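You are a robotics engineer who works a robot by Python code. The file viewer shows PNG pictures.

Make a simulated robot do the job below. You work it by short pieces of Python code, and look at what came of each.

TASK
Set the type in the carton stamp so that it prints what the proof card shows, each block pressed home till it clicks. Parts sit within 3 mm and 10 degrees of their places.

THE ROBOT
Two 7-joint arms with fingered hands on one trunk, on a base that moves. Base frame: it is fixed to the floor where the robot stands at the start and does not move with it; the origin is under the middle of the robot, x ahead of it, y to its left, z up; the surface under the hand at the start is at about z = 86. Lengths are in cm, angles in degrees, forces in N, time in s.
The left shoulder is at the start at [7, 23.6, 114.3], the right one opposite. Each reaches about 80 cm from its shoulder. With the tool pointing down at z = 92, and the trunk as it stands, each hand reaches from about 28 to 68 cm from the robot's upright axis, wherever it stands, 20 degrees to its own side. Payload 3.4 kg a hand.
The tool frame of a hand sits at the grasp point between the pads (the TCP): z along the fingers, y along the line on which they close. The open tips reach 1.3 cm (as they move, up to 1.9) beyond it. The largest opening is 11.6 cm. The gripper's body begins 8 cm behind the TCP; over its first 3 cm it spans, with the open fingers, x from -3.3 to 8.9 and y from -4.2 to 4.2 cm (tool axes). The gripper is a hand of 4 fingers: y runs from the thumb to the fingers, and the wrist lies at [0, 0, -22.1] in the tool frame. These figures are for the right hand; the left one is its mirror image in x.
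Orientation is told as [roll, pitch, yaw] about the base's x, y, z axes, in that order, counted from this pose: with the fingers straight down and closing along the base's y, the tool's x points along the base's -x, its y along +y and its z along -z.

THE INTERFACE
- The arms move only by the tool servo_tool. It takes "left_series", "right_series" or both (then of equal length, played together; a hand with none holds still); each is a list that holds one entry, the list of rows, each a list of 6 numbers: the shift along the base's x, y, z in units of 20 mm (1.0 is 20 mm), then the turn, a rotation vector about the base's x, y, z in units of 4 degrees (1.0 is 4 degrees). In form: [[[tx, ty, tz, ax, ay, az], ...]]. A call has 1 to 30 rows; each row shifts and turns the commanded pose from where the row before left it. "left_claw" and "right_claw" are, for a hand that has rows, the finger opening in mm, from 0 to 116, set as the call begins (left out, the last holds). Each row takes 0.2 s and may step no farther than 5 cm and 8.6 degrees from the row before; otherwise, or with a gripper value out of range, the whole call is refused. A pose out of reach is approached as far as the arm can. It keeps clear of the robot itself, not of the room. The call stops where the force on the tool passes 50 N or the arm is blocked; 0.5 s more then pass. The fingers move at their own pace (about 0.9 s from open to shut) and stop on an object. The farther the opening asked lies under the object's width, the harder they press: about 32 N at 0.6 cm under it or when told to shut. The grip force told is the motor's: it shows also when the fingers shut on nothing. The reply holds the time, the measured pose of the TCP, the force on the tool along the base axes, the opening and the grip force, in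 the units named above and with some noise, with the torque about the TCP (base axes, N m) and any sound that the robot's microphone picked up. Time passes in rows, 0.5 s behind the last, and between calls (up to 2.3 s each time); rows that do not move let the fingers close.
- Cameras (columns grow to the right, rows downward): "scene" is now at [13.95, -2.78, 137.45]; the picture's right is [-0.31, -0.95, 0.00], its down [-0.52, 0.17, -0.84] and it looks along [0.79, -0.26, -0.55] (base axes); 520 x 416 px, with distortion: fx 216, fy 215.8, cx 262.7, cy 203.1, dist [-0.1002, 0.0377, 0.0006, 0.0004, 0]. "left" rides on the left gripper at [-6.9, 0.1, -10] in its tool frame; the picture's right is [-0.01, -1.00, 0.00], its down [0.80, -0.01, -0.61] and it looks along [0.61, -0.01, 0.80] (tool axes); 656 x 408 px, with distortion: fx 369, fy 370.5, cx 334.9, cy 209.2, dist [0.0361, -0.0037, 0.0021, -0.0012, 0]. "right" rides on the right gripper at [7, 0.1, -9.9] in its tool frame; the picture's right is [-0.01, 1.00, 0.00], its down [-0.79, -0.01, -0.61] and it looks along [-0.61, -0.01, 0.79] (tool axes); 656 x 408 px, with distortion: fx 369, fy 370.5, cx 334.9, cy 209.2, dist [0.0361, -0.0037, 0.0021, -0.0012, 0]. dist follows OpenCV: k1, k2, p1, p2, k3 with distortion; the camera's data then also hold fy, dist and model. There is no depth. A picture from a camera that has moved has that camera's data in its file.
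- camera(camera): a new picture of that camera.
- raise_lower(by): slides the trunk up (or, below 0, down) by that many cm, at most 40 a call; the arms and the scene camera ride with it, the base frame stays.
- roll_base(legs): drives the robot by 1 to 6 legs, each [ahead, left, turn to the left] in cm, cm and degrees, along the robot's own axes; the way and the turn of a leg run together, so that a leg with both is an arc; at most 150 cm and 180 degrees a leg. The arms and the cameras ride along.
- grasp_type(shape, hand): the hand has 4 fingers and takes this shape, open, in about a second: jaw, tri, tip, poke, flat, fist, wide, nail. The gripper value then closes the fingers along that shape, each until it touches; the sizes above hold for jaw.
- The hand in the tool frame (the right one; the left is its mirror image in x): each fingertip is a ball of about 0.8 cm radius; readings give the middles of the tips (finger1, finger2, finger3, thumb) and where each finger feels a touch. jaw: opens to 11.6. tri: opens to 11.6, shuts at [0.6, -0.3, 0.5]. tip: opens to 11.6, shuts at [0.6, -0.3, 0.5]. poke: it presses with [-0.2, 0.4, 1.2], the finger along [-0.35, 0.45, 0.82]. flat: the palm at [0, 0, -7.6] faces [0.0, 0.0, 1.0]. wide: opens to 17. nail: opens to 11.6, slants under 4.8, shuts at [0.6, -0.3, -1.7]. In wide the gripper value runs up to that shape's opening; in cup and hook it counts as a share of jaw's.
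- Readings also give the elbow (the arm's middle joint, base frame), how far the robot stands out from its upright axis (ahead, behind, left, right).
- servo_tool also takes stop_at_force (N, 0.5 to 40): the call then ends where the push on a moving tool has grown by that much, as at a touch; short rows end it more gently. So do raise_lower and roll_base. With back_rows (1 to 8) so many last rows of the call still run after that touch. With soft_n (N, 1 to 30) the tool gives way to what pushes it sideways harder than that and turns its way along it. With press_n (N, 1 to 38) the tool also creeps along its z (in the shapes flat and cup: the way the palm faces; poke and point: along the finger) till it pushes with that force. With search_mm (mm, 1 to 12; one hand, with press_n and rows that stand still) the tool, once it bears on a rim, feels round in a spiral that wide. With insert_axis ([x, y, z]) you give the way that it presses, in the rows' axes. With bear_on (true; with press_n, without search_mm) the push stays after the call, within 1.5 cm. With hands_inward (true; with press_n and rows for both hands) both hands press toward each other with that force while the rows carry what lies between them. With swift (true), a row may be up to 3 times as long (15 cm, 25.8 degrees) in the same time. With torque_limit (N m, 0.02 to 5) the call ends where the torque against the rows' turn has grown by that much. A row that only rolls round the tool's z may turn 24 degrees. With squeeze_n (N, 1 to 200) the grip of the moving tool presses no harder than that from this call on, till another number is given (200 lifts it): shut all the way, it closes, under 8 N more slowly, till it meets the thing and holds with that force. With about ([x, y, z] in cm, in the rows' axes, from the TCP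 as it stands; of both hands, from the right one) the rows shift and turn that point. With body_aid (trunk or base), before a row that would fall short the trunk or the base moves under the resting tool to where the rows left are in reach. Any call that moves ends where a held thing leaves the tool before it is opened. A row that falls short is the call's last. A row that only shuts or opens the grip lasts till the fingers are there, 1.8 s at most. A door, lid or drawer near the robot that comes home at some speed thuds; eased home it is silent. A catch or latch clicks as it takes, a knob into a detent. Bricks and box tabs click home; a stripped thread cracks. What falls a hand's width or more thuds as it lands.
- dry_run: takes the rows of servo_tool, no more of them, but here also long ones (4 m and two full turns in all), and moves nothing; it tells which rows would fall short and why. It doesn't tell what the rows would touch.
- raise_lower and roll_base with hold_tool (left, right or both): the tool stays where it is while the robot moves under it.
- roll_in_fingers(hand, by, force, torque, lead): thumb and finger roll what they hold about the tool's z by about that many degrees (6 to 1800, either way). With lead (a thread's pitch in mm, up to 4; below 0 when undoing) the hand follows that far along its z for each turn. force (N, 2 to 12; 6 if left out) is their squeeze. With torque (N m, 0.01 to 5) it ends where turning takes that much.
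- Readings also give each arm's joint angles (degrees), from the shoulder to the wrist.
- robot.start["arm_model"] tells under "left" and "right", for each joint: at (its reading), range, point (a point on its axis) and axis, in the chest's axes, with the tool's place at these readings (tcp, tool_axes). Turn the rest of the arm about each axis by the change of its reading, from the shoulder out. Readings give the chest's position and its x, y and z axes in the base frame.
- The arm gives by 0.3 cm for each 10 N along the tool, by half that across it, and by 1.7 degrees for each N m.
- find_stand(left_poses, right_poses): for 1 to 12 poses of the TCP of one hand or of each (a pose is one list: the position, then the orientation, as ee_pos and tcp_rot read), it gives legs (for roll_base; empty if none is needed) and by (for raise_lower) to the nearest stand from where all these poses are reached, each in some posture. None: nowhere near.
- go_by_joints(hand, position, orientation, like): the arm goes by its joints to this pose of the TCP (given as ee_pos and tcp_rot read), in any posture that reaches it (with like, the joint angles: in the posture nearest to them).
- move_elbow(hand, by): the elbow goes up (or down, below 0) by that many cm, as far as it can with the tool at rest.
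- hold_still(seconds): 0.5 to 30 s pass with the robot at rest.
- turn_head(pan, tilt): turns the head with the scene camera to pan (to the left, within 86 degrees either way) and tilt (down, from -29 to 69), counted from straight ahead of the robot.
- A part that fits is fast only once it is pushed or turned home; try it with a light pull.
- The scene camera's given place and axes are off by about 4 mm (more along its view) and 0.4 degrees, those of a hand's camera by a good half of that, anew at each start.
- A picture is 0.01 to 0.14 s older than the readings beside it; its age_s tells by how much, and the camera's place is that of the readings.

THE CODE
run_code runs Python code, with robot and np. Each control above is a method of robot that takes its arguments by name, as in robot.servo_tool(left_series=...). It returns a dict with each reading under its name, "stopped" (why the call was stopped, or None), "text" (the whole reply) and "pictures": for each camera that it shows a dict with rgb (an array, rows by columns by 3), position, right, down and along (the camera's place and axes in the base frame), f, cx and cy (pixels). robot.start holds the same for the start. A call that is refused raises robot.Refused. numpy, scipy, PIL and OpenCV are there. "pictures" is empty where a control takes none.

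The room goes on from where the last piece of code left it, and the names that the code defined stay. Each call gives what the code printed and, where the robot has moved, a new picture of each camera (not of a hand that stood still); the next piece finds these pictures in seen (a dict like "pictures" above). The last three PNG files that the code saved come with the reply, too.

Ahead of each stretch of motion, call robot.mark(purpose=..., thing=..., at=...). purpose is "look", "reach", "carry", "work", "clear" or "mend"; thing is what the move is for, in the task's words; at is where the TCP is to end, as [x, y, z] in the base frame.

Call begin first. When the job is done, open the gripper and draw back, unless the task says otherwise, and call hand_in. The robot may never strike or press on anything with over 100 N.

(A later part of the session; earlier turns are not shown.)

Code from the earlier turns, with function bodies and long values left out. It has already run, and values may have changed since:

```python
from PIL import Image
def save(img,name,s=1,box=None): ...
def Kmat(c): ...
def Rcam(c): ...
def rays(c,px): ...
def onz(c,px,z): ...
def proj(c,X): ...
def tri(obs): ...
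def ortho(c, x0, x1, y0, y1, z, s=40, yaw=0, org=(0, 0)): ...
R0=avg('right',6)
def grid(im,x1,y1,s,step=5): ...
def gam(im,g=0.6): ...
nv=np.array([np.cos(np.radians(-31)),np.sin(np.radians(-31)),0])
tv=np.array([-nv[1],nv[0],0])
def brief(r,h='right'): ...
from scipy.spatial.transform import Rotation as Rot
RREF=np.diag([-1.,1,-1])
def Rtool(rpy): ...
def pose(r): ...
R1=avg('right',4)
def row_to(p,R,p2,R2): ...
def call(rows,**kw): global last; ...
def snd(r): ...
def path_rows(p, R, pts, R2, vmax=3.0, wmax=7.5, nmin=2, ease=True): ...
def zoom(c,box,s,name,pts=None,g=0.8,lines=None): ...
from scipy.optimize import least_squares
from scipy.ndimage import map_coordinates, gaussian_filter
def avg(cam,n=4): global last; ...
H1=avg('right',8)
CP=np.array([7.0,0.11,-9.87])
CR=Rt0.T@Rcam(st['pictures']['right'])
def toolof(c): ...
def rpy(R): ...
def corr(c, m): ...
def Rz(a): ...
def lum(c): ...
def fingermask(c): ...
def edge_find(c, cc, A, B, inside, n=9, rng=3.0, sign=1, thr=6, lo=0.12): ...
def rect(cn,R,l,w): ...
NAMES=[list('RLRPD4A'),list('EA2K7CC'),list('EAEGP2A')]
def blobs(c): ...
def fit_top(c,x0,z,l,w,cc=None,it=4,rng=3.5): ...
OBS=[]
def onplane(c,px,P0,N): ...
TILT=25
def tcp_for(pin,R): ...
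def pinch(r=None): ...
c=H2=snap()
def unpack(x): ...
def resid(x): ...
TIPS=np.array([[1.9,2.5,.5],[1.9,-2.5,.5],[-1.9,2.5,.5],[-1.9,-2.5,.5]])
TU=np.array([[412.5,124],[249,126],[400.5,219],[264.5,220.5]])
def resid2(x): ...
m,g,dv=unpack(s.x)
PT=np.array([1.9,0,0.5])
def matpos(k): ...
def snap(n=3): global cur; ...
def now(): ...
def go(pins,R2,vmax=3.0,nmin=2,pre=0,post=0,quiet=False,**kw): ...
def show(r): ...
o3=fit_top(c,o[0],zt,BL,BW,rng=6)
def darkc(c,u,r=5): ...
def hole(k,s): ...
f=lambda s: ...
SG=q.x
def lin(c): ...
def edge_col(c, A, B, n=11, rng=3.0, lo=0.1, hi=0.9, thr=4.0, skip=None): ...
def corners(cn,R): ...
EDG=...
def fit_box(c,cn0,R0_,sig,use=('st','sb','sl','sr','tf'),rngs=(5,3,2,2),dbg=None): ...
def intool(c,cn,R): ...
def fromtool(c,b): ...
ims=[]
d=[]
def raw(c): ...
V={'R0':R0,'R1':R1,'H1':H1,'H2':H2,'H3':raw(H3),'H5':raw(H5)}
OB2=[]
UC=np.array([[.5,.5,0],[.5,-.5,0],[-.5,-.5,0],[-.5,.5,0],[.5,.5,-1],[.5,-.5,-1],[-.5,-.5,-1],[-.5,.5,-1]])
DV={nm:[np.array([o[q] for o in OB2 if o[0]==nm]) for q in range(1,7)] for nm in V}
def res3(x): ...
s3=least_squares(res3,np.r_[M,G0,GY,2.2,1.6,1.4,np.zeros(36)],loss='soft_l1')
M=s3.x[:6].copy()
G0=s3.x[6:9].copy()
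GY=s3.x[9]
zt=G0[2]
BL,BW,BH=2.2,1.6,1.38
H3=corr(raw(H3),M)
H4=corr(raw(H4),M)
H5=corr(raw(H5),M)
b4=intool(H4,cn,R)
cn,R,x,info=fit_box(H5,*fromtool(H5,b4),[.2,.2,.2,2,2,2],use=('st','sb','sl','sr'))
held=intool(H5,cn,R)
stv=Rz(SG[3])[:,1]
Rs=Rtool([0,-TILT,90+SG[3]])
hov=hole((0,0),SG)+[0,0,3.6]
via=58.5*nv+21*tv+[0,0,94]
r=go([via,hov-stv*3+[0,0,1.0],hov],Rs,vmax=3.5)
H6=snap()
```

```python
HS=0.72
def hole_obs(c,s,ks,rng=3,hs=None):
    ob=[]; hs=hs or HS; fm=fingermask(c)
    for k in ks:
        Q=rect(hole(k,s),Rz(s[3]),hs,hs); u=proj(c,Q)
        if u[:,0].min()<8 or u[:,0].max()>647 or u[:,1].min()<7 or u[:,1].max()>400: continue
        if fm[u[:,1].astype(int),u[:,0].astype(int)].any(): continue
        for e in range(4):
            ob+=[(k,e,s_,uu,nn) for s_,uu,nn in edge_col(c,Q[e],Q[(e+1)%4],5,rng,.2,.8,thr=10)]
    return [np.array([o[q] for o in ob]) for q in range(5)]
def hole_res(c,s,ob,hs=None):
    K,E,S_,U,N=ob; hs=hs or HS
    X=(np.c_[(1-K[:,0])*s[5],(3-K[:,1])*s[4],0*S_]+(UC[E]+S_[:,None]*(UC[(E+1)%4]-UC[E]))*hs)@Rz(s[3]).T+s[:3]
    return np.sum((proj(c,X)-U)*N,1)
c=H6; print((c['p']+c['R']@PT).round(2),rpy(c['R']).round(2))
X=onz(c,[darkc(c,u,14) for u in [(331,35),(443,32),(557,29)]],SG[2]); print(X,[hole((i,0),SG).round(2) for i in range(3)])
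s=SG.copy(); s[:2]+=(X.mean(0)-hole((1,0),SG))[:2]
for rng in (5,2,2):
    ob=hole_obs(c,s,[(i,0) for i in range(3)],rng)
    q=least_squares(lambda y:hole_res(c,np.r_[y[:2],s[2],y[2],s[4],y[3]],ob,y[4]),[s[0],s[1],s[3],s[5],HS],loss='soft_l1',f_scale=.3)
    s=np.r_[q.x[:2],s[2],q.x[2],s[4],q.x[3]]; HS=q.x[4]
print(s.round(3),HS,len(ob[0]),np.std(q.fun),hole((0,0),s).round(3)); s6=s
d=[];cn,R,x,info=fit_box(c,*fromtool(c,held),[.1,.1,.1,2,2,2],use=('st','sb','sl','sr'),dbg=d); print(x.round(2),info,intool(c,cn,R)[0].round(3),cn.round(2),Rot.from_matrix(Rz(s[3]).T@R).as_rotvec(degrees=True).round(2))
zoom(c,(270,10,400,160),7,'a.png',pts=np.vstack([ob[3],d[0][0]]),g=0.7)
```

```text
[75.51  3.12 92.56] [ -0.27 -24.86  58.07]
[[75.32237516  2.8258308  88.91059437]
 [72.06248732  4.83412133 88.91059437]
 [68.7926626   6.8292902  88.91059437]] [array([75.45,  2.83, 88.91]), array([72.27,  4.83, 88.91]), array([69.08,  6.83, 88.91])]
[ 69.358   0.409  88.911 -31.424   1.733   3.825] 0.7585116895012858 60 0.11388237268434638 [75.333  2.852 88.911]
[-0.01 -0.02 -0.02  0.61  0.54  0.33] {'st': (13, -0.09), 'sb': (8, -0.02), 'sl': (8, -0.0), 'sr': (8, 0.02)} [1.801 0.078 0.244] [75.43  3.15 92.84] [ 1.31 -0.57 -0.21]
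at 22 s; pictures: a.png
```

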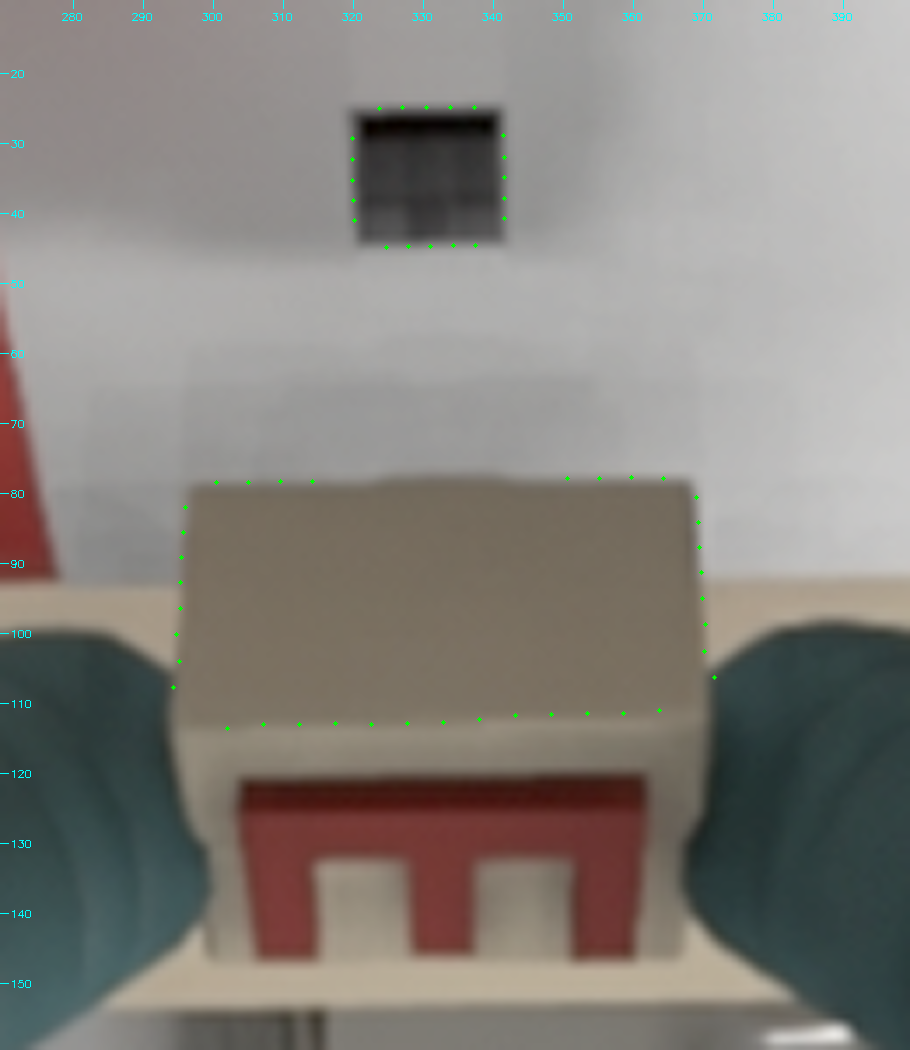

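```python
SG=s6.copy(); dz=0.07; SG[5]=3.8; HS=0.755
SG[2]+=dz
def fit_stamp(c,ks,s0,free_z=False,rngs=(6,2.5,2)):
    s=s0.copy()
    for rng in rngs:
        ob=hole_obs(c,s,ks,rng)
        if len(ob[0])<8: return None
        sg=np.array([.3,.3,.1 if free_z else .002,0.3])
        q=least_squares(lambda y:np.r_[hole_res(c,np.r_[y,s0[4:]],ob)/0.4,(y-s0[:4])/sg],s[:4],loss='soft_l1')
        s=np.r_[q.x,s0[4:]]
    return s,ob,np.std(hole_res(c,s,ob))
s,ob,e=fit_stamp(H6,[(i,0) for i in range(3)],SG); print(s.round(3),e); SG=s
held=intool(H6,cn,R)
PEG=0.5
def pegtip(cn,R): return cn-R[:,2]*(BH+PEG)
def aim(c,b,s,k,h,gain=0.7):
    # tool pose that puts the peg tip h over hole k with the block square to the stamp
    cn,R=fromtool(c,b); rv=Rot.from_matrix(Rz(s[3])@R.T).as_rotvec()*gain
    R2=Rot.from_rotvec(rv).as_matrix()@c['R']; tip=b[0]-b[1][:,2]*(BH+PEG)
    p2=hole(k,s)+[0,0,h]-R2@tip
    return p2+R2@PT,R2
pin,R2=aim(H6,held,SG,(0,0),0.35); print(pin,rpy(R2))
r=go([pin],R2,vmax=1.0,right_claw=8,squeeze_n=12,post=1)
c=H7=snap(); print((c['p']+c['R']@PT).round(2),rpy(c['R']).round(2),r['right_fingertips'])
s,ob,e=fit_stamp(c,[(i,j) for i in range(3) for j in range(1,4)],SG,True); print(s.round(3),e,len(ob[0]))
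d=[];cn,R,x,info=fit_box(c,*fromtool(c,held),[.1,.1,.1,2,2,2],use=('st','sb','sl','sr'),dbg=d); print(x.round(2),info,intool(c,cn,R)[0].round(3),Rot.from_matrix(Rz(s[3]).T@R).as_rotvec(degrees=True).round(2))
print('tip err',(Rz(s[3]).T@(pegtip(cn,R)-hole((0,0),s))).round(3))
zoom(c,(250,0,560,170),4,'a.png',pts=np.vstack([ob[3],d[0][0]]),g=0.7)
```

```text
[ 69.349   0.352  88.981 -31.423   1.733   3.8  ] 0.11664241472713224
[75.36368861  2.7704129  90.93669708] [  0.16130246 -23.93538708  58.04044585]
t 22.9 pin [75.24  2.83 90.82] rot [0.2, -23.9, 57.8] F [-0.2, 0.5, -0.4] T [0.04, -0.03, 0.01] w 1.44 g 5.4  
[75.33  2.69 90.94] [  0.23 -23.98  57.87] [[1.92, 1.72, 0.58], [-1.89, 0.81, 0.21], [-1.84, -0.63, 0.19], [1.84, -1.61, 0.5]]
[ 69.382   0.341  88.944 -31.366   1.733   3.8  ] 0.07662000272765664 60
[ 0.   -0.01 -0.   -0.01  0.16  0.24] {'st': (13, 0.08), 'sb': (8, -0.04), 'sl': (7, -0.0), 'sr': (8, -0.01)} [1.807 0.074 0.244] [ 0.42  0.05 -0.03]
tip err [-0.021 -0.105  0.385]
at 23 s; pictures: scene, right, a.png
```

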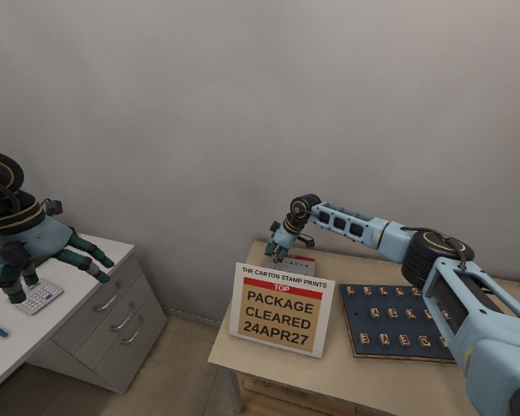

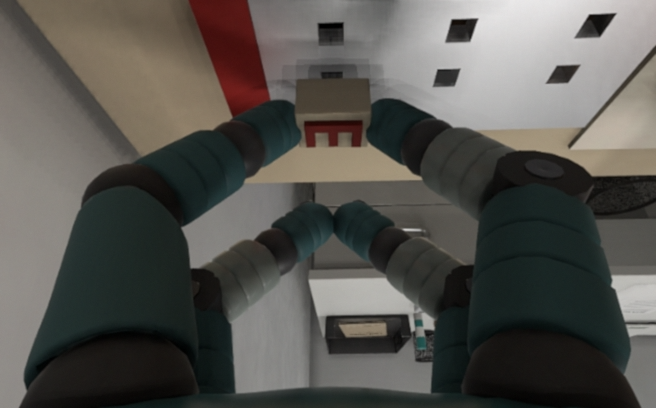

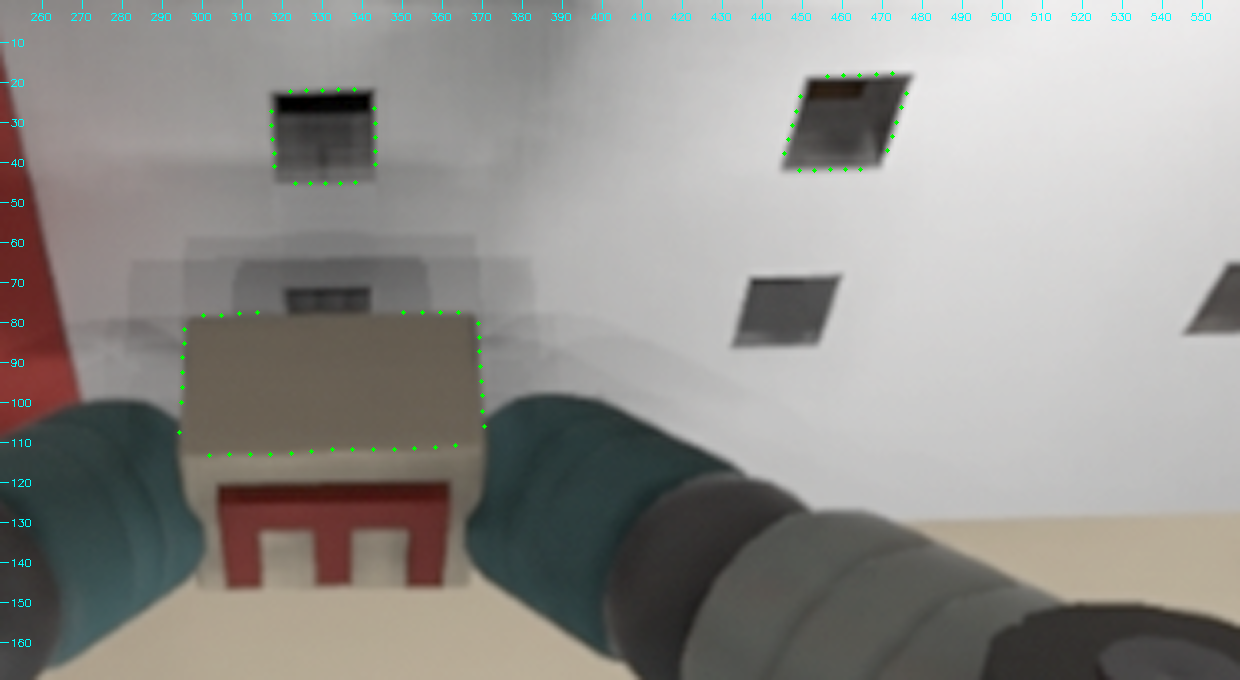

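```python
ob=hole_obs(c,s,[(1,0),(2,0),(0,1),(1,1),(2,1)],2.5)
q=least_squares(lambda y:hole_res(c,np.r_[y[:5],3.8],ob,y[5]),np.r_[s[:5],HS],loss='soft_l1',f_scale=.3); print(q.x.round(3),np.std(q.fun))
s=np.r_[q.x[:5],3.8]; s7=s.copy()
print('tip err',(Rz(s[3]).T@(pegtip(cn,R)-hole((0,0),s))).round(3))
held=intool(c,cn,R)
pin,R2=aim(c,held,s,(0,0),-0.45,gain=0.5); pin1,_=aim(c,held,s,(0,0),0.15,gain=0.5); print(pin1,pin)
robot.mark(purpose='work',thing='type block E into the carton stamp',at=list(tcp_for(pin,R2)))
p,Rr=now()
rows=np.vstack([path_rows(p,Rr,[tcp_for(pin1,R2)],R2,nmin=1,ease=False),np.zeros((1,6)),np.tile([0,0,-0.06,0,0,0],(5,1))])
r=call(rows,stop_at_force=3); show(r)
c=H8=snap(); print((c['p']+c['R']@PT).round(2),rpy(c['R']).round(2),r['right_fingertips'])
s,ob,e=fit_stamp(c,[(1,0),(2,0)]+[(i,j) for i in range(3) for j in range(1,4)],s7,True); print(s.round(3),e,len(ob[0]))
d=[];cn,R,x,info=fit_box(c,*fromtool(c,held),[.1,.1,.1,2,2,2],use=('st','sb','sl','sr'),dbg=d); print(x.round(2),info,intool(c,cn,R)[0].round(3),Rot.from_matrix(Rz(s[3]).T@R).as_rotvec(degrees=True).round(2))
print('tip err',(Rz(s[3]).T@(pegtip(cn,R)-hole((0,0),s))).round(3))
zoom(c,(250,0,560,170),4,'a.png',pts=np.vstack([ob[3],d[0][0]]),g=0.7)
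```

```text
[ 69.391   0.355  88.944 -31.357   1.725   0.755] 0.07191793015201778
tip err [-0.02  -0.097  0.385]
[75.39783522  2.76715873 90.70227087] [75.39783522  2.76715873 90.10227087]
t 25.2 pin [75.46  2.89 90.21] rot [0.2, -23.9, 57.8] F [-0.9, 0.4, 0.8] T [0.05, 0.01, -0.02] w 1.43 g 5.4  
[75.48  2.67 90.21] [  0.36 -23.9   57.64] [[1.92, 1.88, 0.45], [-1.89, 0.81, 0.21], [-1.84, -0.63, 0.19], [1.84, -1.61, 0.5]]
[ 69.41    0.315  89.036 -31.592   1.725   3.8  ] 0.13964765881424246 96
[-0.03  0.03 -0.01  0.84  0.25  0.27] {'st': (13, 0.04), 'sb': (8, -0.02), 'sl': (7, -0.08), 'sr': (8, 0.07)} [1.783 0.103 0.269] [1.19 0.42 0.28]
tip err [ 0.022  0.068 -0.443]
at 25 s; pictures: scene, right, a.png
```

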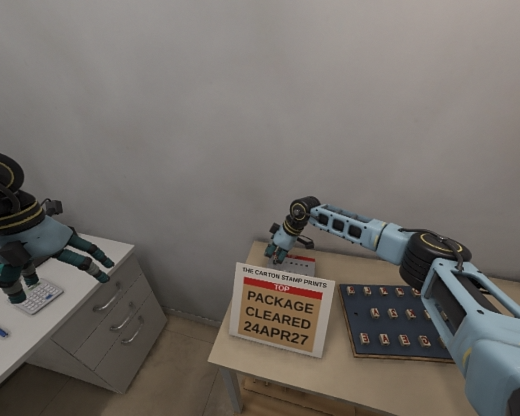

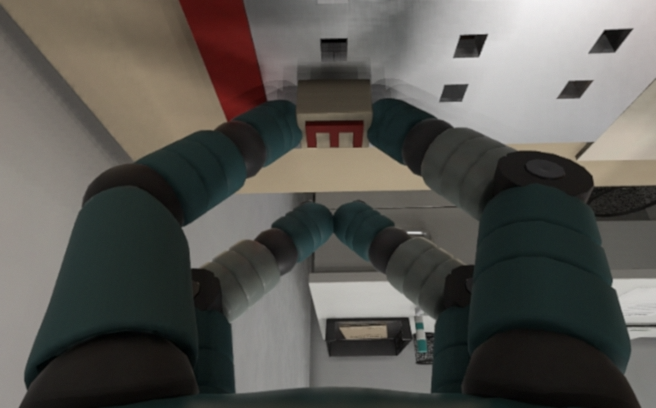

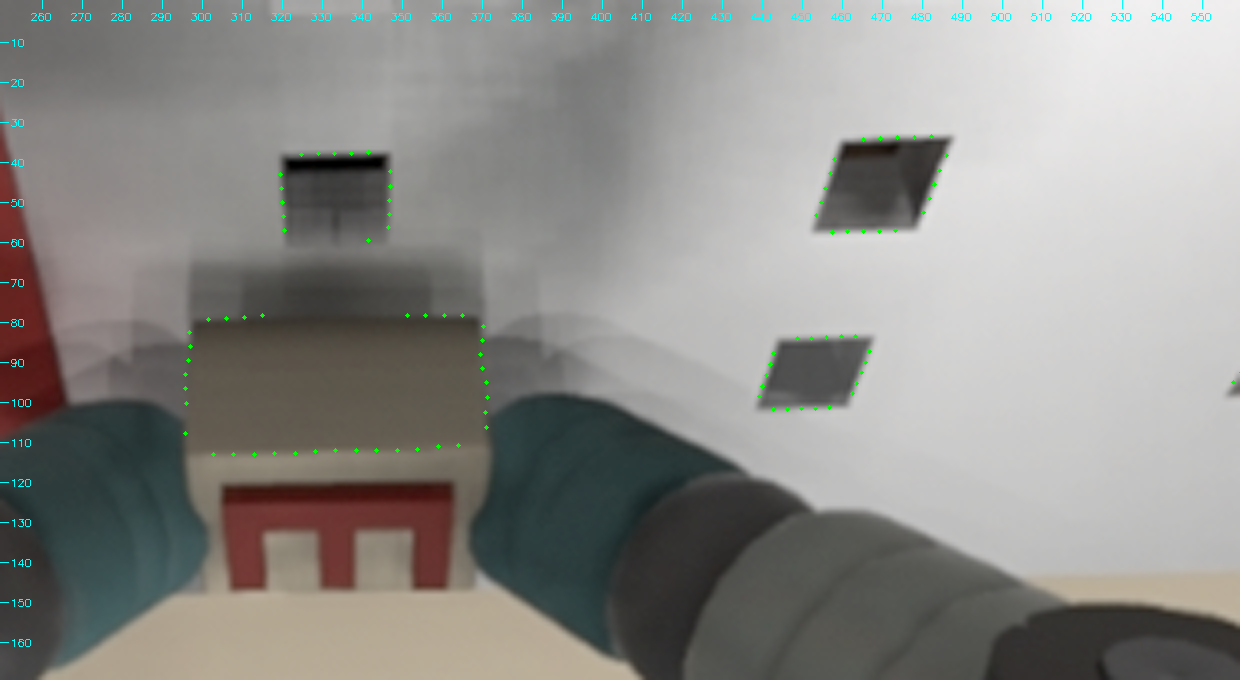

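```python
r=call(np.tile([0,0,-0.05,0,0,0],(6,1)),stop_at_force=12); show(r); print(r['right_fingertips'],r.get('right_touch'))
c=H9=snap(); print((c['p']+c['R']@PT).round(2),rpy(c['R']).round(2))
s,ob,e=fit_stamp(c,[(1,0),(2,0)]+[(i,j) for i in range(3) for j in range(1,4)],s7,True); print(s.round(3),e,len(ob[0]))
d=[];cn,R,x,info=fit_box(c,hole((0,0),s)+[0,0,BH+.05],Rz(s[3]),[.03,.03,.2,2,2,2],use=('st','sb','sl','sr'),dbg=d); print(x.round(2),info,intool(c,cn,R)[0].round(3),Rot.from_matrix(Rz(s[3]).T@R).as_rotvec(degrees=True).round(2))
print('tip err',(Rz(s[3]).T@(pegtip(cn,R)-hole((0,0),s))).round(3))
zoom(c,(250,0,560,170),4,'a.png',pts=np.vstack([ob[3],d[0][0]]),g=0.7)
```

```text
t 26.8 pin [75.43  2.85 89.94] rot [0.2, -23.9, 57.8] F [-0.4, 0.4, 11.4] T [-0.13, 0.2, -0.01] w 1.46 g 11.8  ['heard: snap']
[[1.87, 1.67, 0.39], [-1.97, 0.6, 0.05], [-1.89, -0.39, 0.05], [1.78, -1.54, 0.35]] [[1.95, 1.52, 0.87], None, None, [1.96, -1.28, 0.67]]
[75.3   2.69 90.02] [  0.25 -23.81  57.8 ]
[ 69.27    0.27   88.976 -31.424   1.725   3.8  ] 0.1639442690449579 98
[-0.    0.01 -0.03  0.92  0.2   0.74] {'st': (13, -0.03), 'sb': (8, -0.01), 'sl': (8, -0.02), 'sr': (7, 0.24)} [1.776 0.092 0.169] [0.92 0.2  0.74]
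tip err [-0.011  0.043 -0.482]
at 27 s; pictures: scene, a.png
```

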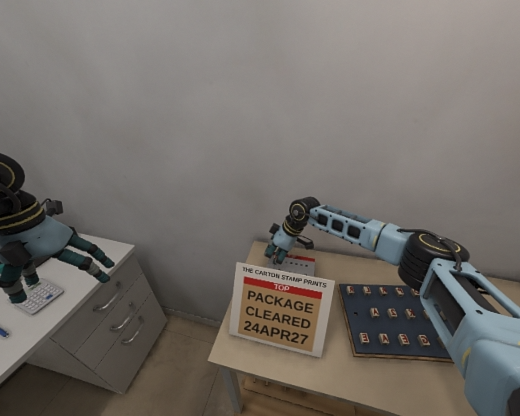

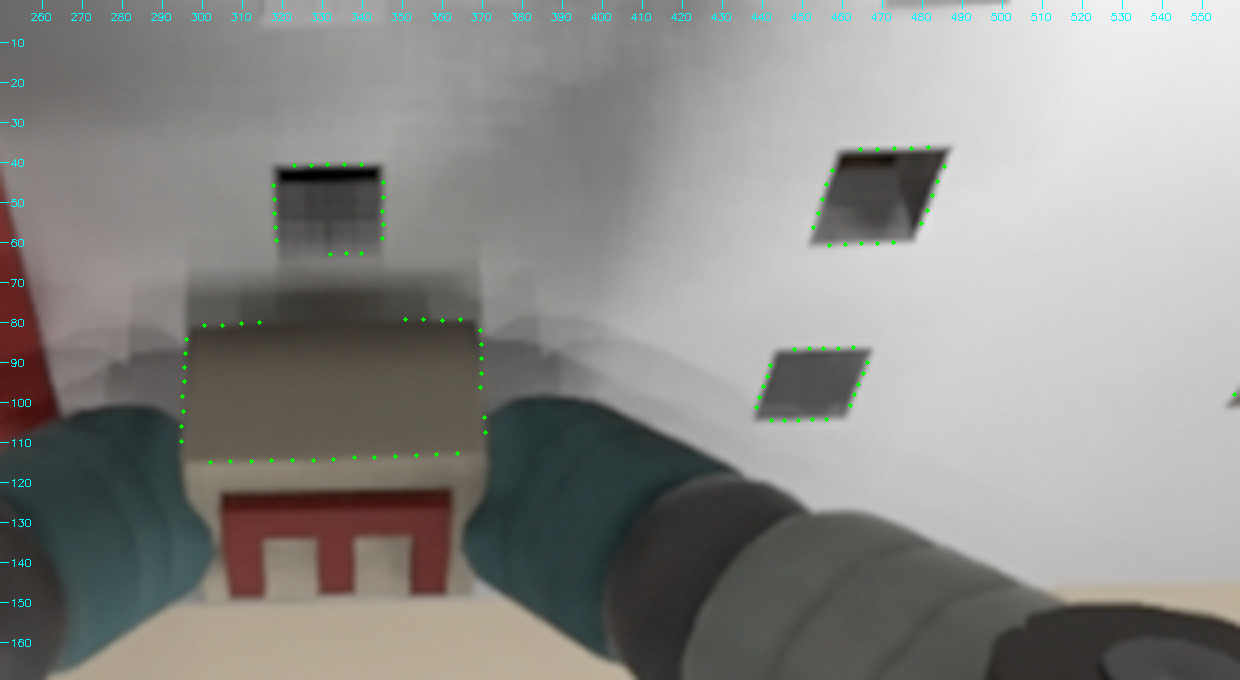

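```python
robot.mark(purpose='work',thing='type block E: light pull to check',at=list(now()[0]+[0,0,0.4]))
r=call([[0,0,0.15,0,0,0],[0,0,0.09,0,0,0],[0,0,0.06,0,0,0],[0]*6,[0]*6,[0]*6]); show(r); print(r['right_fingertips'],r.get('right_touch')); print(r['text'][-900:])
def dry(targets):
    p,R=now(); rows=[]
    for pin,R2 in targets:
        q=tcp_for(pin,R2); rows.append([float(v) for v in row_to(p,R,q,R2)]); p,R=q,R2
    return robot.dry_run(right_series=[rows])['text']
Rm=Rtool([0,-TILT,90+GY])
for k in [(0,6),(1,6),(2,6),(2,5),(2,3),(2,0)]:
    print(k,dry([(pinch()+[0,0,4],Rs),(via,Rs),(matpos(k)+[0,0,4],Rm),(matpos(k)+[0,0,-0.3],Rm)]).split('\nright fingertips')[0])
```

```text
t 28.6 pin [75.43  2.9  89.97] rot [0.2, -23.9, 57.7] F [0.0, 1.0, -2.2] T [0.05, -0.01, 0.02] w 1.41 g 12.5  
[[1.89, 1.67, 0.47], [-1.97, 0.6, 0.05], [-1.91, -0.68, 0.09], [1.78, -1.54, 0.35]] [[1.91, 1.18, 0.47], None, None, [1.84, -0.98, 0.4]]
 95.7, -90.9, 115.2, -44.6]
left_elbow: [41.95, 68.31, 121.97]
right_ee_pos: [76.25, 4.2, 91.2]
right_tcp_rot: [0.2, -23.9, 57.7]
right_ft_force: [0.0, 1.0, -2.2]
right_mean force: [-0.25, 1.28, -1.68]
right_torque: [0.05, -0.01, 0.02]
right_width: 1.41
right_finger_force: 12.5
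right_shape: tip
right_fingertips: [[1.89, 1.67, 0.47], [-1.97, 0.6, 0.05], [-1.91, -0.68, 0.09], [1.78, -1.54, 0.35]]
right_touch: [[1.91, 1.18, 0.47], -, -, [1.84, -0.98, 0.4]]
right_joint angles: [70.9, 43.0, -79.0, 70.8, -88.9, 63.0, 55.4]
right_elbow: [42.79, -14.75, 115.81]
right joints allow a turn about the tool's z of: [110.0, -220.0]
trunk travel left (down, up): [-73.1, 20.9]
robot x, y, heading: [15.21, 25.25, 0.2]
stands out: [66.1, 26.3, 50.2, 46.9]
chest position: [15.54, 25.39, 122.37]
chest axes: [[1.0, -0.0001, -0.0035], [0.0001, 1.0, -0.0002], [0.0035, 0.0002, 1.0]]
head pan, tilt: [-18.1, 33.2]
(0, 6) every row is in reach
(1, 6) every row is in reach
(2, 6) every row is in reach
(2, 5) every row is in reach
(2, 3) every row is in reach
(2, 0) every row is in reach
at 29 s; pictures: scene
```

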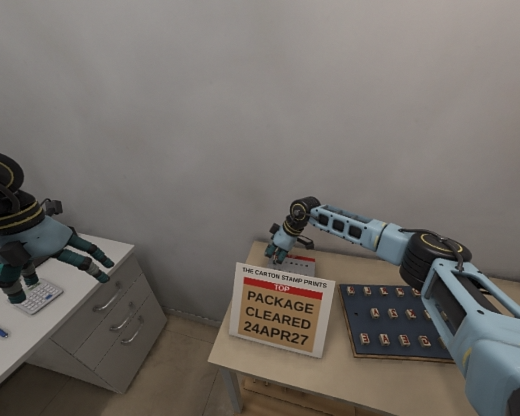

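```python
BH=1.4; SG=np.array([69.37,0.33,88.98,-31.42,1.725,3.8]); sn=Rz(SG[3])[:,0]; stv=Rz(SG[3])[:,1]; UP=np.array([0,0,1.])
Rs=Rtool([0,-TILT,90+SG[3]])
SET={(0,0):'E'}; TAKEN={(1,0)}
def name(k): return 'type block '+NAMES[k[0]][k[1]]
def via_for(pm):
    # passage behind the card's foot
    return 58.5*nv+21*tv+[0,0,94.5]
def to_block(k,claw=30):
    p=pinch(); g=matpos(k)
    robot.mark(purpose='clear',thing='type block in the carton stamp',at=list(tcp_for(p+[0,0,2.5],Rs)))
    call([[0]*6],right_claw=claw)
    robot.mark(purpose='reach',thing=name(k),at=list(tcp_for(g-[0,0,0.3],Rm)))
    pts=[p+[0,0,4.2]]+([via_for(g)] if p@tv>24 else [])+[g+[0,0,5.0],g+[0,0,1.8]]
    r=go(pts,Rm,vmax=4.0)
    return look_block(k)
def look_block(k):
    global CB,BF
    c=CB=snap(); d=[]
    g=matpos(k); u=blobs(c); X=onz(c,u,zt+0.15); j=np.linalg.norm(X-g,axis=1).argmin()
    o=fit_top(c,np.r_[g[:2],GY],zt,BL,BW,rng=9,it=5)
    cn,R,x,info=fit_box(c,np.r_[o[0][:2],zt],Rz(GY),[.3,.3,.12,.5,.5,2],use=('st','sb','sl','sr','tf','tl','tr'),dbg=d,rngs=(3,2,2))
    BF=(cn,R); print(name(k),'off grid',(cn-g).round(2),'yaw',x[5].round(1),info)
    return zoom(c,(240,10,420,150),3,None,pts=d[0][0])
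im=to_block((2,3)); Image.fromarray(im).save('a.png')
```

```text
t 34.4 pin [ 38.46 -23.06  90.75] rot [-0.3, -25.2, 67.9] F [-0.4, 0.6, -0.4] T [-0.02, 0.01, -0.01] w 2.99 g 0.0  
type block G off grid [ 0.12 -0.08 -0.09] yaw 0.2 {'st': (13, 0.2), 'sb': (8, -0.26), 'sl': (8, 0.12), 'sr': (7, -0.0), 'tf': (11, -0.67), 'tl': (7, -0.08), 'tr': (7, 0.03)}
at 34 s; pictures: scene, right, a.png
```

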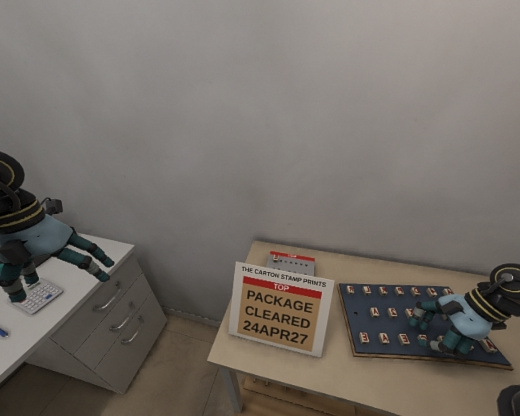

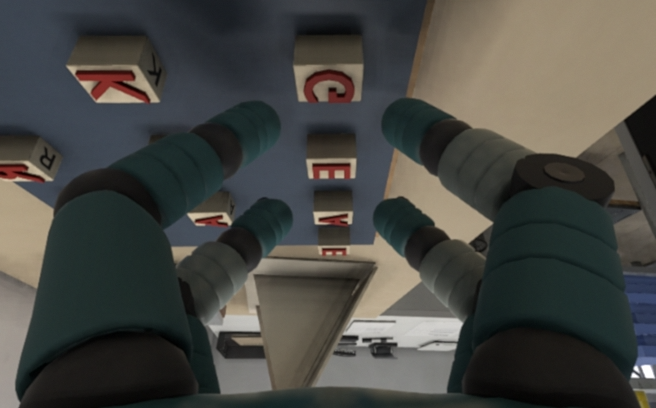

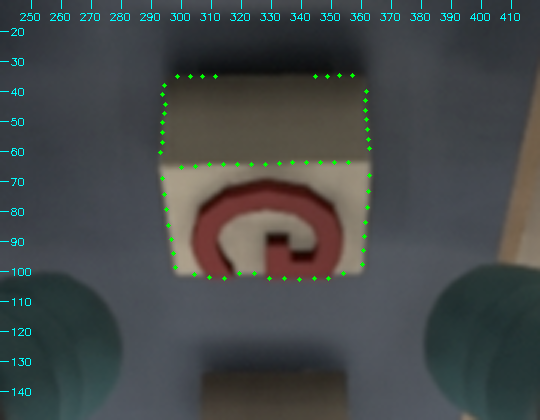

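```python
SIDE=('st','sb','sl','sr')
def look_block(k):
    global CB,BF
    c=CB=snap(); d=[]; g=matpos(k)
    o=fit_top(c,np.r_[g[:2],GY],zt,BL,BW,rng=9,it=5)
    cn,R,x,info=fit_box(c,np.r_[o[0][:2],zt],Rz(GY),[.3,.3,.1,.3,.3,2],use=SIDE+('tl','tr'),dbg=d,rngs=(3,2,2))
    BF=(cn,R); print(name(k),'off grid',(cn-g).round(2),'yaw',x[5].round(1),info)
    assert np.linalg.norm(cn-g)<0.5 and info['st'][0]>9
    return zoom(c,(240,10,420,150),3,None,pts=d[0][0])
def grasp(k,depth=0.24):
    global held,CG
    cn,R=BF; yaw=np.degrees(np.arctan2(R[1,0],R[0,0]))
    R2=Rtool([0,-TILT,90+0.5*(yaw+GY)])
    robot.mark(purpose='reach',thing=name(k),at=list(tcp_for(cn-[0,0,depth],R2)))
    r=go([cn-[0,0,depth]],R2,vmax=1.0,stop_at_force=5)
    assert not r['stopped']
    r=call([[0]*6],right_claw=8,squeeze_n=12); show(r)
    c=CG=snap(); d=[]
    b0=(np.array([1.80,0.07,0.26]),RREF.T@Rot.from_euler('y',TILT,degrees=True).as_matrix()@Rz(-90))
    cn,R,x,info=fit_box(c,*fromtool(c,b0),[.2,.2,.2,1.5,2,2],use=SIDE,dbg=d,rngs=(7,4,2,2)); held=intool(c,cn,R); TAKEN.add(k)
    print('held',held[0].round(2),x.round(2),info,r.get('right_touch'))
    return zoom(c,(240,40,420,180),3,None,pts=d[0][0])
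def vis_holes(k): return [(i,j) for i in range(3) for j in range(max(0,k[1]-1),7) if (i,j) not in SET and (i,j)!=k and (i,j+1) not in SET and (i,j+1)!=k]
def look_stamp(k,target_too=False,seated=False):
    global CS,SF,held
    c=CS=snap(); ks=vis_holes(k)+([k] if target_too else [])
    # coarse shift by dark blobs, then edges
    s=SG.copy(); L=lum(c); best=None
    uc=np.array([hole(q,s) for q in ks]); u=proj(c,uc); ok=(u[:,1]>12)&(u[:,1]<125)&(u[:,0]>20)&(u[:,0]<636)
    ok&=~fingermask(c)[np.clip(u[:,1],0,407).astype(int),np.clip(u[:,0],0,655).astype(int)]
    if ok.any():
        for dn in np.arange(-.5,.51,.1):
            for dt in np.arange(-.6,.61,.1):
                sc=0
                for h in uc[ok]:
                    h=h+dn*sn+dt*stv; a=proj(c,rect(h,Rz(s[3]),.5,.5)); b=proj(c,rect(h,Rz(s[3]),1.05,1.05)); a=np.vstack([a,(a+np.roll(a,1,0))/2]); b=np.vstack([b,(b+np.roll(b,1,0))/2])
                    sc+=map_coordinates(L,b.T[::-1],order=1,mode='nearest').mean()-map_coordinates(L,a.T[::-1],order=1,mode='nearest').mean()
                if best is None or sc>best[0]: best=(sc,dn,dt)
        s[:3]+=best[1]*sn+best[2]*stv
    s,ob,e=fit_stamp(c,ks,s,True,rngs=(4,2,2)); SF=s; d=[]
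    cn,R,x,info=fit_box(c,*fromtool(c,held),[.1,.1,.1,2,2,2],use=SIDE,dbg=d); held=intool(c,cn,R)
    err=Rz(s[3]).T@(pegtip(cn,R)-hole(k,s)); ang=Rot.from_matrix(Rz(s[3]).T@R).as_rotvec(degrees=True)
    print(' stamp',(s[:4]-SG[:4]).round(2),'n',len(ob[0]),'rms %.2f'%e,'| held',held[0].round(2),[v for v in info.values()],'| tip err',err.round(3),'ang',ang.round(1))
    global ERR,ANG; ERR,ANG=err,ang
    return zoom(c,(120,0,540,160),2,None,pts=np.vstack([ob[3],d[0][0]]),g=0.7)
def carry(k,src,side=0.55,h=0.75):
    p=pinch(); c=CG
    pin,R2=aim(c,held,SG,k,h,gain=1.0); pin=pin-stv*side
    robot.mark(purpose='carry',thing=name(src),at=list(tcp_for(pin+stv*side-[0,0,h+0.5],R2)))
    pts=[p+[0,0,5.5],via_for(p),pin-stv*0.8+[0,0,3.0],pin]
    r=go(pts,R2,vmax=4.0)
    return look_stamp(k)
def stack(ims,name='a.png'):
    W=max(i.shape[1] for i in ims); Image.fromarray(np.vstack([np.pad(i,((0,4),(0,W-i.shape[1]),(0,0))) for i in ims])).save(name)
i0=look_block((2,3)); i1=grasp((2,3)); i2=carry((0,1),(2,3)); stack([np.hstack([i0,i1]),i2])
```

```text
type block G off grid [ 0.12 -0.07 -0.11] yaw 0.5 {'st': (13, 0.19), 'sb': (8, -0.6), 'sl': (8, 0.1), 'sr': (7, -0.06), 'tl': (7, -0.01), 'tr': (7, 0.04)}
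t 35.8 pin [ 38.71 -22.86  88.61] rot [0.2, -24.6, 68.2] F [0.4, -0.3, 0.5] T [0.02, 0.0, -0.02] w 2.99 g 0.0  
t 37.1 pin [ 38.72 -22.86  88.62] rot [0.1, -24.6, 68.2] F [-0.4, 0.6, 0.5] T [0.02, 0.01, 0.03] w 1.80 g 11.4  
held [1.83 0.   0.21] [ 0.07 -0.05  0.04 -3.79  1.   -0.64] {'st': (5, -0.52), 'sb': (8, 0.1), 'sl': (8, -0.05), 'sr': (8, 0.07)} [[1.97, 1.04, 0.34], None, None, [1.8, -1.02, 0.42]]
t 41.1 pin [74.07  0.9  91.29] rot [-1.4, -28.8, 60.1] F [-0.6, 0.0, 0.2] T [-0.03, 0.01, 0.04] w 1.78 g 12.7  
 stamp [-0.04 -0.05 -0.   -0.13] n 120 rms 0.23 | held [1.85 0.02 0.17] [(5, 0.01), (8, 0.01), (8, -0.01), (7, -0.0)] | tip err [-0.03  -0.666  0.762] ang [-1.3 -0.8  0.8]
at 41 s; pictures: scene, right, a.png
```

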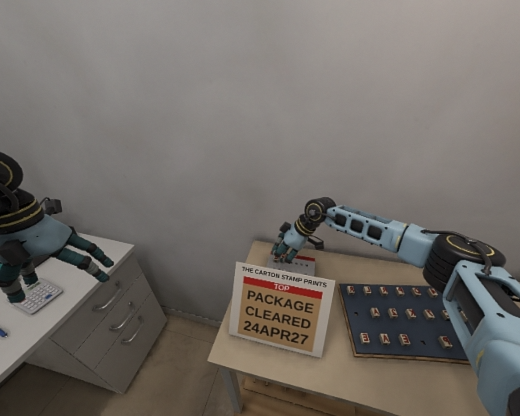

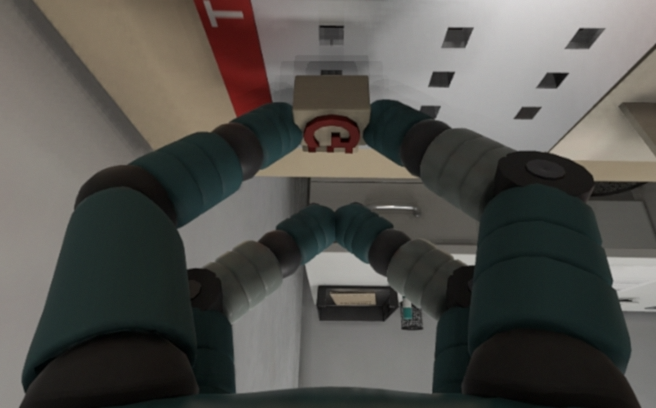

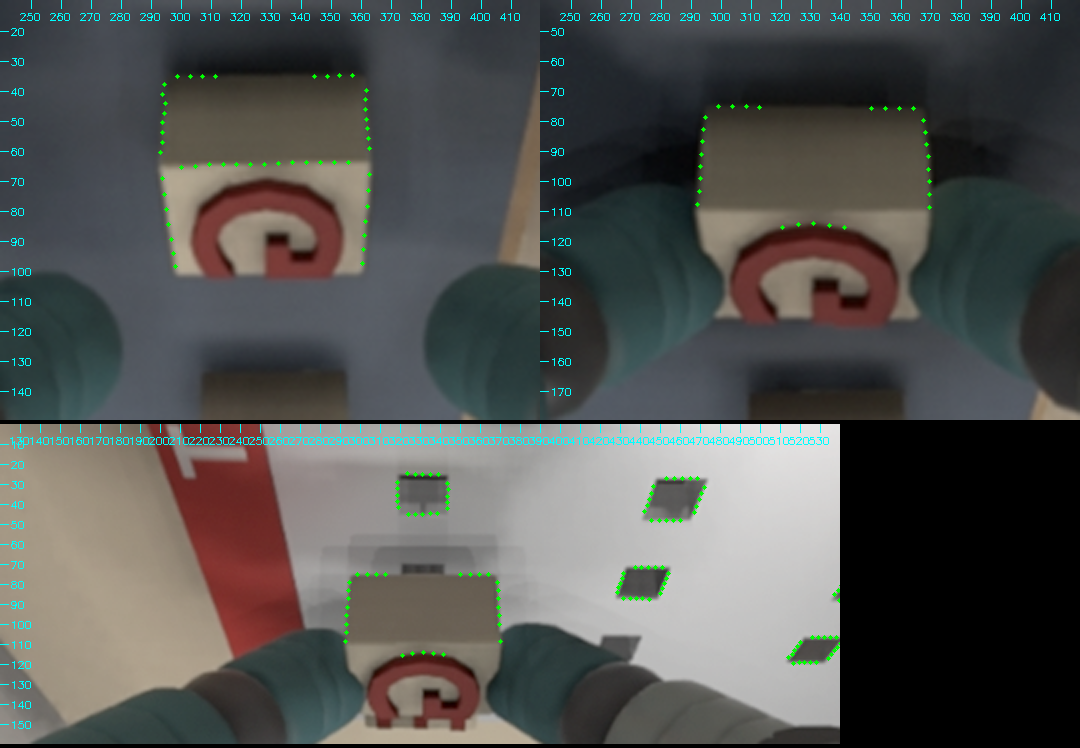

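```python
def edge_col(c,A,B,n=11,rng=3.0,lo=0.1,hi=0.9,thr=4.0,skip=None,sign=0):
    s=np.linspace(lo,hi,n); u=proj(c,A+np.outer(s,B-A)); e=proj(c,[A,B]); t=e[1]-e[0]; t/=np.linalg.norm(t); nn=np.array([-t[1],t[0]])
    ds=np.arange(-rng-3,rng+3.01,0.1); Li=lin(c); out=[]
    for si,ui in zip(s,u):
        if skip and skip[0]<si<skip[1]: continue
        if not(6<ui[0]<649 and 6<ui[1]<401): continue
        pr=np.array([np.mean([map_coordinates(Li[...,ch],[(ui[1]+ds*nn[1]+k*t[1]),(ui[0]+ds*nn[0]+k*t[0])],order=1,mode='nearest') for k in (-1.5,-.5,.5,1.5)],0) for ch in range(3)]).T
        pg=255*pr**(1/2.2); G=gaussian_filter(np.gradient(pg,ds,axis=0),(4,0),mode='nearest')
        g=np.linalg.norm(G,axis=1) if not sign else G.min(1)*1.7*(nn[1]>0)+(-G).min(1)*1.7*(nn[1]<=0)
        j=30+np.argmax(g[30:-30])
        if j<=30 or j>=len(ds)-31 or g[j]<thr: continue
        a=pr[j-25:j-17].mean(0); b=pr[j+18:j+26].mean(0); d=b-a; y=(pr[j-20:j+21]-a)@d/(d@d)
        off=ds[j+20]+0.05-np.clip(y,-0.1,1.1).sum()*0.1
        if abs(off-ds[j])>1.5: continue
        out.append((si,ui+off*nn,nn))
    return out
def fit_box(c,cn0,R0_,sig,use=SIDE,rngs=(5,3,2,2),dbg=None):
    x=np.zeros(6); sig=np.array(sig,float)
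    mk=lambda y:(cn0+R0_@y[:3],R0_@Rot.from_rotvec(np.radians(y[3:])).as_matrix())
    for rng in rngs:
        Q=corners(*mk(x)); ob=[]
        for nm in use:
            i,j,lo,hi,n,sk=EDG[nm]; ob+=[(i,j,s,u,nn,nm) for s,u,nn in edge_col(c,Q[i],Q[j],n,rng,lo,hi,skip=sk,sign=nm=='st')]
        I,J,S_,U,N=[np.array([o[k] for o in ob]) for k in range(5)]
        def f(y):
            Q=corners(*mk(y)); return np.sum((proj(c,Q[I]+S_[:,None]*(Q[J]-Q[I]))-U)*N,1)
        x=least_squares(lambda y:np.r_[(lambda e:np.sign(e)*np.sqrt(np.log1p(e**2)))(f(y)/0.5) if rng<3 else (lambda e:np.sign(e)*np.sqrt(2*(np.sqrt(1+e**2)-1)))(f(y)/0.5),y/sig],x+1e-6).x
    e=f(x); info={nm:(int(sum(o[5]==nm for o in ob)),round(float(np.median([v for v,o in zip(e,ob) if o[5]==nm] or [0])),2)) for nm in use}
    cn,R=mk(x)
    if dbg is not None: dbg.append((U,None))
    return cn,R,x,info
B0=(np.array([1.80,0.07,0.26]),RREF.T@Rot.from_euler('y',TILT,degrees=True).as_matrix()@Rz(-90))
cn,R,x,info=fit_box(CG,*fromtool(CG,B0),[.2,.2,.2,2,2,2],rngs=(7,4,2,2)); held=intool(CG,cn,R); print(held[0].round(2),x.round(2),info)
stack([look_stamp((0,1))])
```

```text
[1.89 0.01 0.22] [ 0.06 -0.1   0.    2.42  0.1  -1.12] {'st': (13, 0.11), 'sb': (8, -0.04), 'sl': (8, 0.07), 'sr': (8, -0.04)}
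 stamp [-0.04 -0.05 -0.   -0.13] n 120 rms 0.23 | held [1.93 0.02 0.13] [(13, 0.0), (8, -0.04), (8, 0.09), (8, -0.06)] | tip err [-0.031 -0.497  0.771] ang [ 6.6 -0.8  1. ]
at 41 s; pictures: a.png
```

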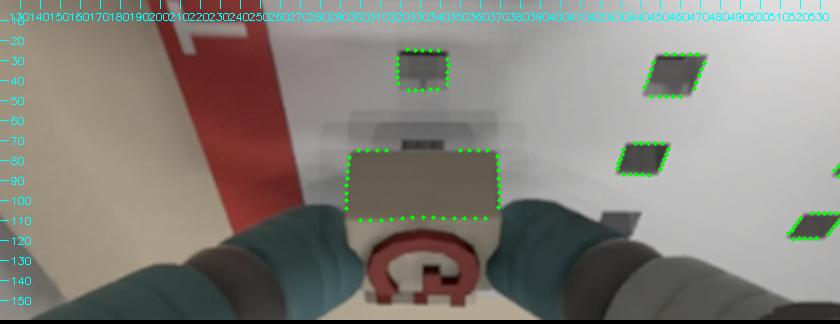

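```python
def st_peak(c,A,B,n=13,rng=3.0,lo=0.06,hi=0.94):
    s=np.linspace(lo,hi,n); u=proj(c,A+np.outer(s,B-A)); e=proj(c,[A,B]); t=e[1]-e[0]; t/=np.linalg.norm(t); nn=np.array([-t[1],t[0]]); nn*=np.sign(nn[1])
    ds=np.arange(-rng-3,rng+3.01,0.05); Li=lin(c)[...,1:].mean(2); out=[]
    for si,ui in zip(s,u):
        pr=np.mean([map_coordinates(Li,[(ui[1]+ds*nn[1]+k*t[1]),(ui[0]+ds*nn[0]+k*t[0])],order=3,mode='nearest') for k in (-1,0,1)],0)
        g=gaussian_filter(np.gradient(pr,ds),10,mode='nearest')/pr.mean(); j=60+np.argmax(g[60:-60])
        if j<=60 or j>=len(ds)-61 or g[j]<0.05: continue
        out.append((si,ui+ds[j]*nn,nn))
    return out
for nm,c,b in (('H3',H3,None),('H4',H4,B0),('H7',H7,B0),('H9',H9,B0),('CG',CG,held),('CS',CS,held)):
    cn,R=fromtool(c,b) if b else (G0,Rz(GY))
    cn,R,x,info=fit_box(c,cn,R,[.2,.2,.2,3,2,2]); Q=corners(cn,R)
    A=edge_col(c,Q[1],Q[2],13,2,.06,.94,sign=1); Bq=st_peak(c,Q[1],Q[2],rng=2)
    print(nm,np.round([a[1][1] for a in A],1),'\n  ',np.round([a[1][1] for a in Bq],1), 'bottom',np.round([a[1][1] for a in edge_col(c,Q[5],Q[6],7,2,.06,.94)],1))
Image.fromarray(np.hstack([zoom(CG,(285,65,380,160),6,None),zoom(CS,(285,65,380,160),6,None)])).save('a.png')
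```

```text
H3 [115.6 115.6 115.5 115.4 115.4 115.3 114.8 114.7 114.6 114.7 114.6 114.5
 114.6] 
   [115.5 115.6 115.6 115.5 115.5 115.4 114.9 114.7 114.8 114.8 114.8 114.7
 114.7] bottom [80.7 80.6 80.6 80.4 80.4 80.2 80.1]
H4 [115.8 115.5 115.4 115.3 115.  114.7 114.6 114.6 114.7 114.2 114.  113.8
 113.8] 
   [115.8 115.5 115.5 115.4 115.1 114.7 114.8 114.7 114.9 114.4 114.2 114.
 114. ] bottom [80.6 80.5 80.  79.9 79.8 79.6 79.4]
H7 [113.5 113.2 113.  113.2 113.  112.5 111.9 111.8 111.9 111.9 111.6 111.
 110.7] 
   [113.5 113.3 113.2 113.3 113.2 112.6 112.2 112.1 112.2 112.3 112.3 111.3
 110.9] bottom [78.4 77.8 78.6 78.2 77.8 77.7 77.6]
H9 [115.1 115.  114.9 114.6 114.6 114.6 114.4 114.  113.7 113.5 113.3 113.
 112.7] 
   [115.2 115.2 115.2 114.7 114.7 114.9 114.5 114.1 113.7 113.7 113.6 113.2
 112.9] bottom [81.  80.2 79.3 79.3 79.5]
CG [109.8 109.9 109.9 109.8 109.6 109.3 108.8 109.4 109.6 109.9 109.9 109.7
 109.6] 
   [110.1 110.1 110.1 110.  109.9 109.6 109.1 109.9 109.8 110.1 110.1 109.8
 109.8] bottom [75.  75.  75.5 75.6 75.6 75.7 75.8]
CS [109.6 109.7 109.6 109.6 108.7 108.2 108.1 108.5 108.6 109.  109.  108.9
 108.8] 
   [109.9 110.1 109.9 109.9 108.7 108.4 108.3 108.6 108.8 109.2 109.2 109.2
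 109.2] bottom [74.8 74.9 75.3 74.2 75.1 74.9 74.7]
at 41 s; pictures: a.png
```

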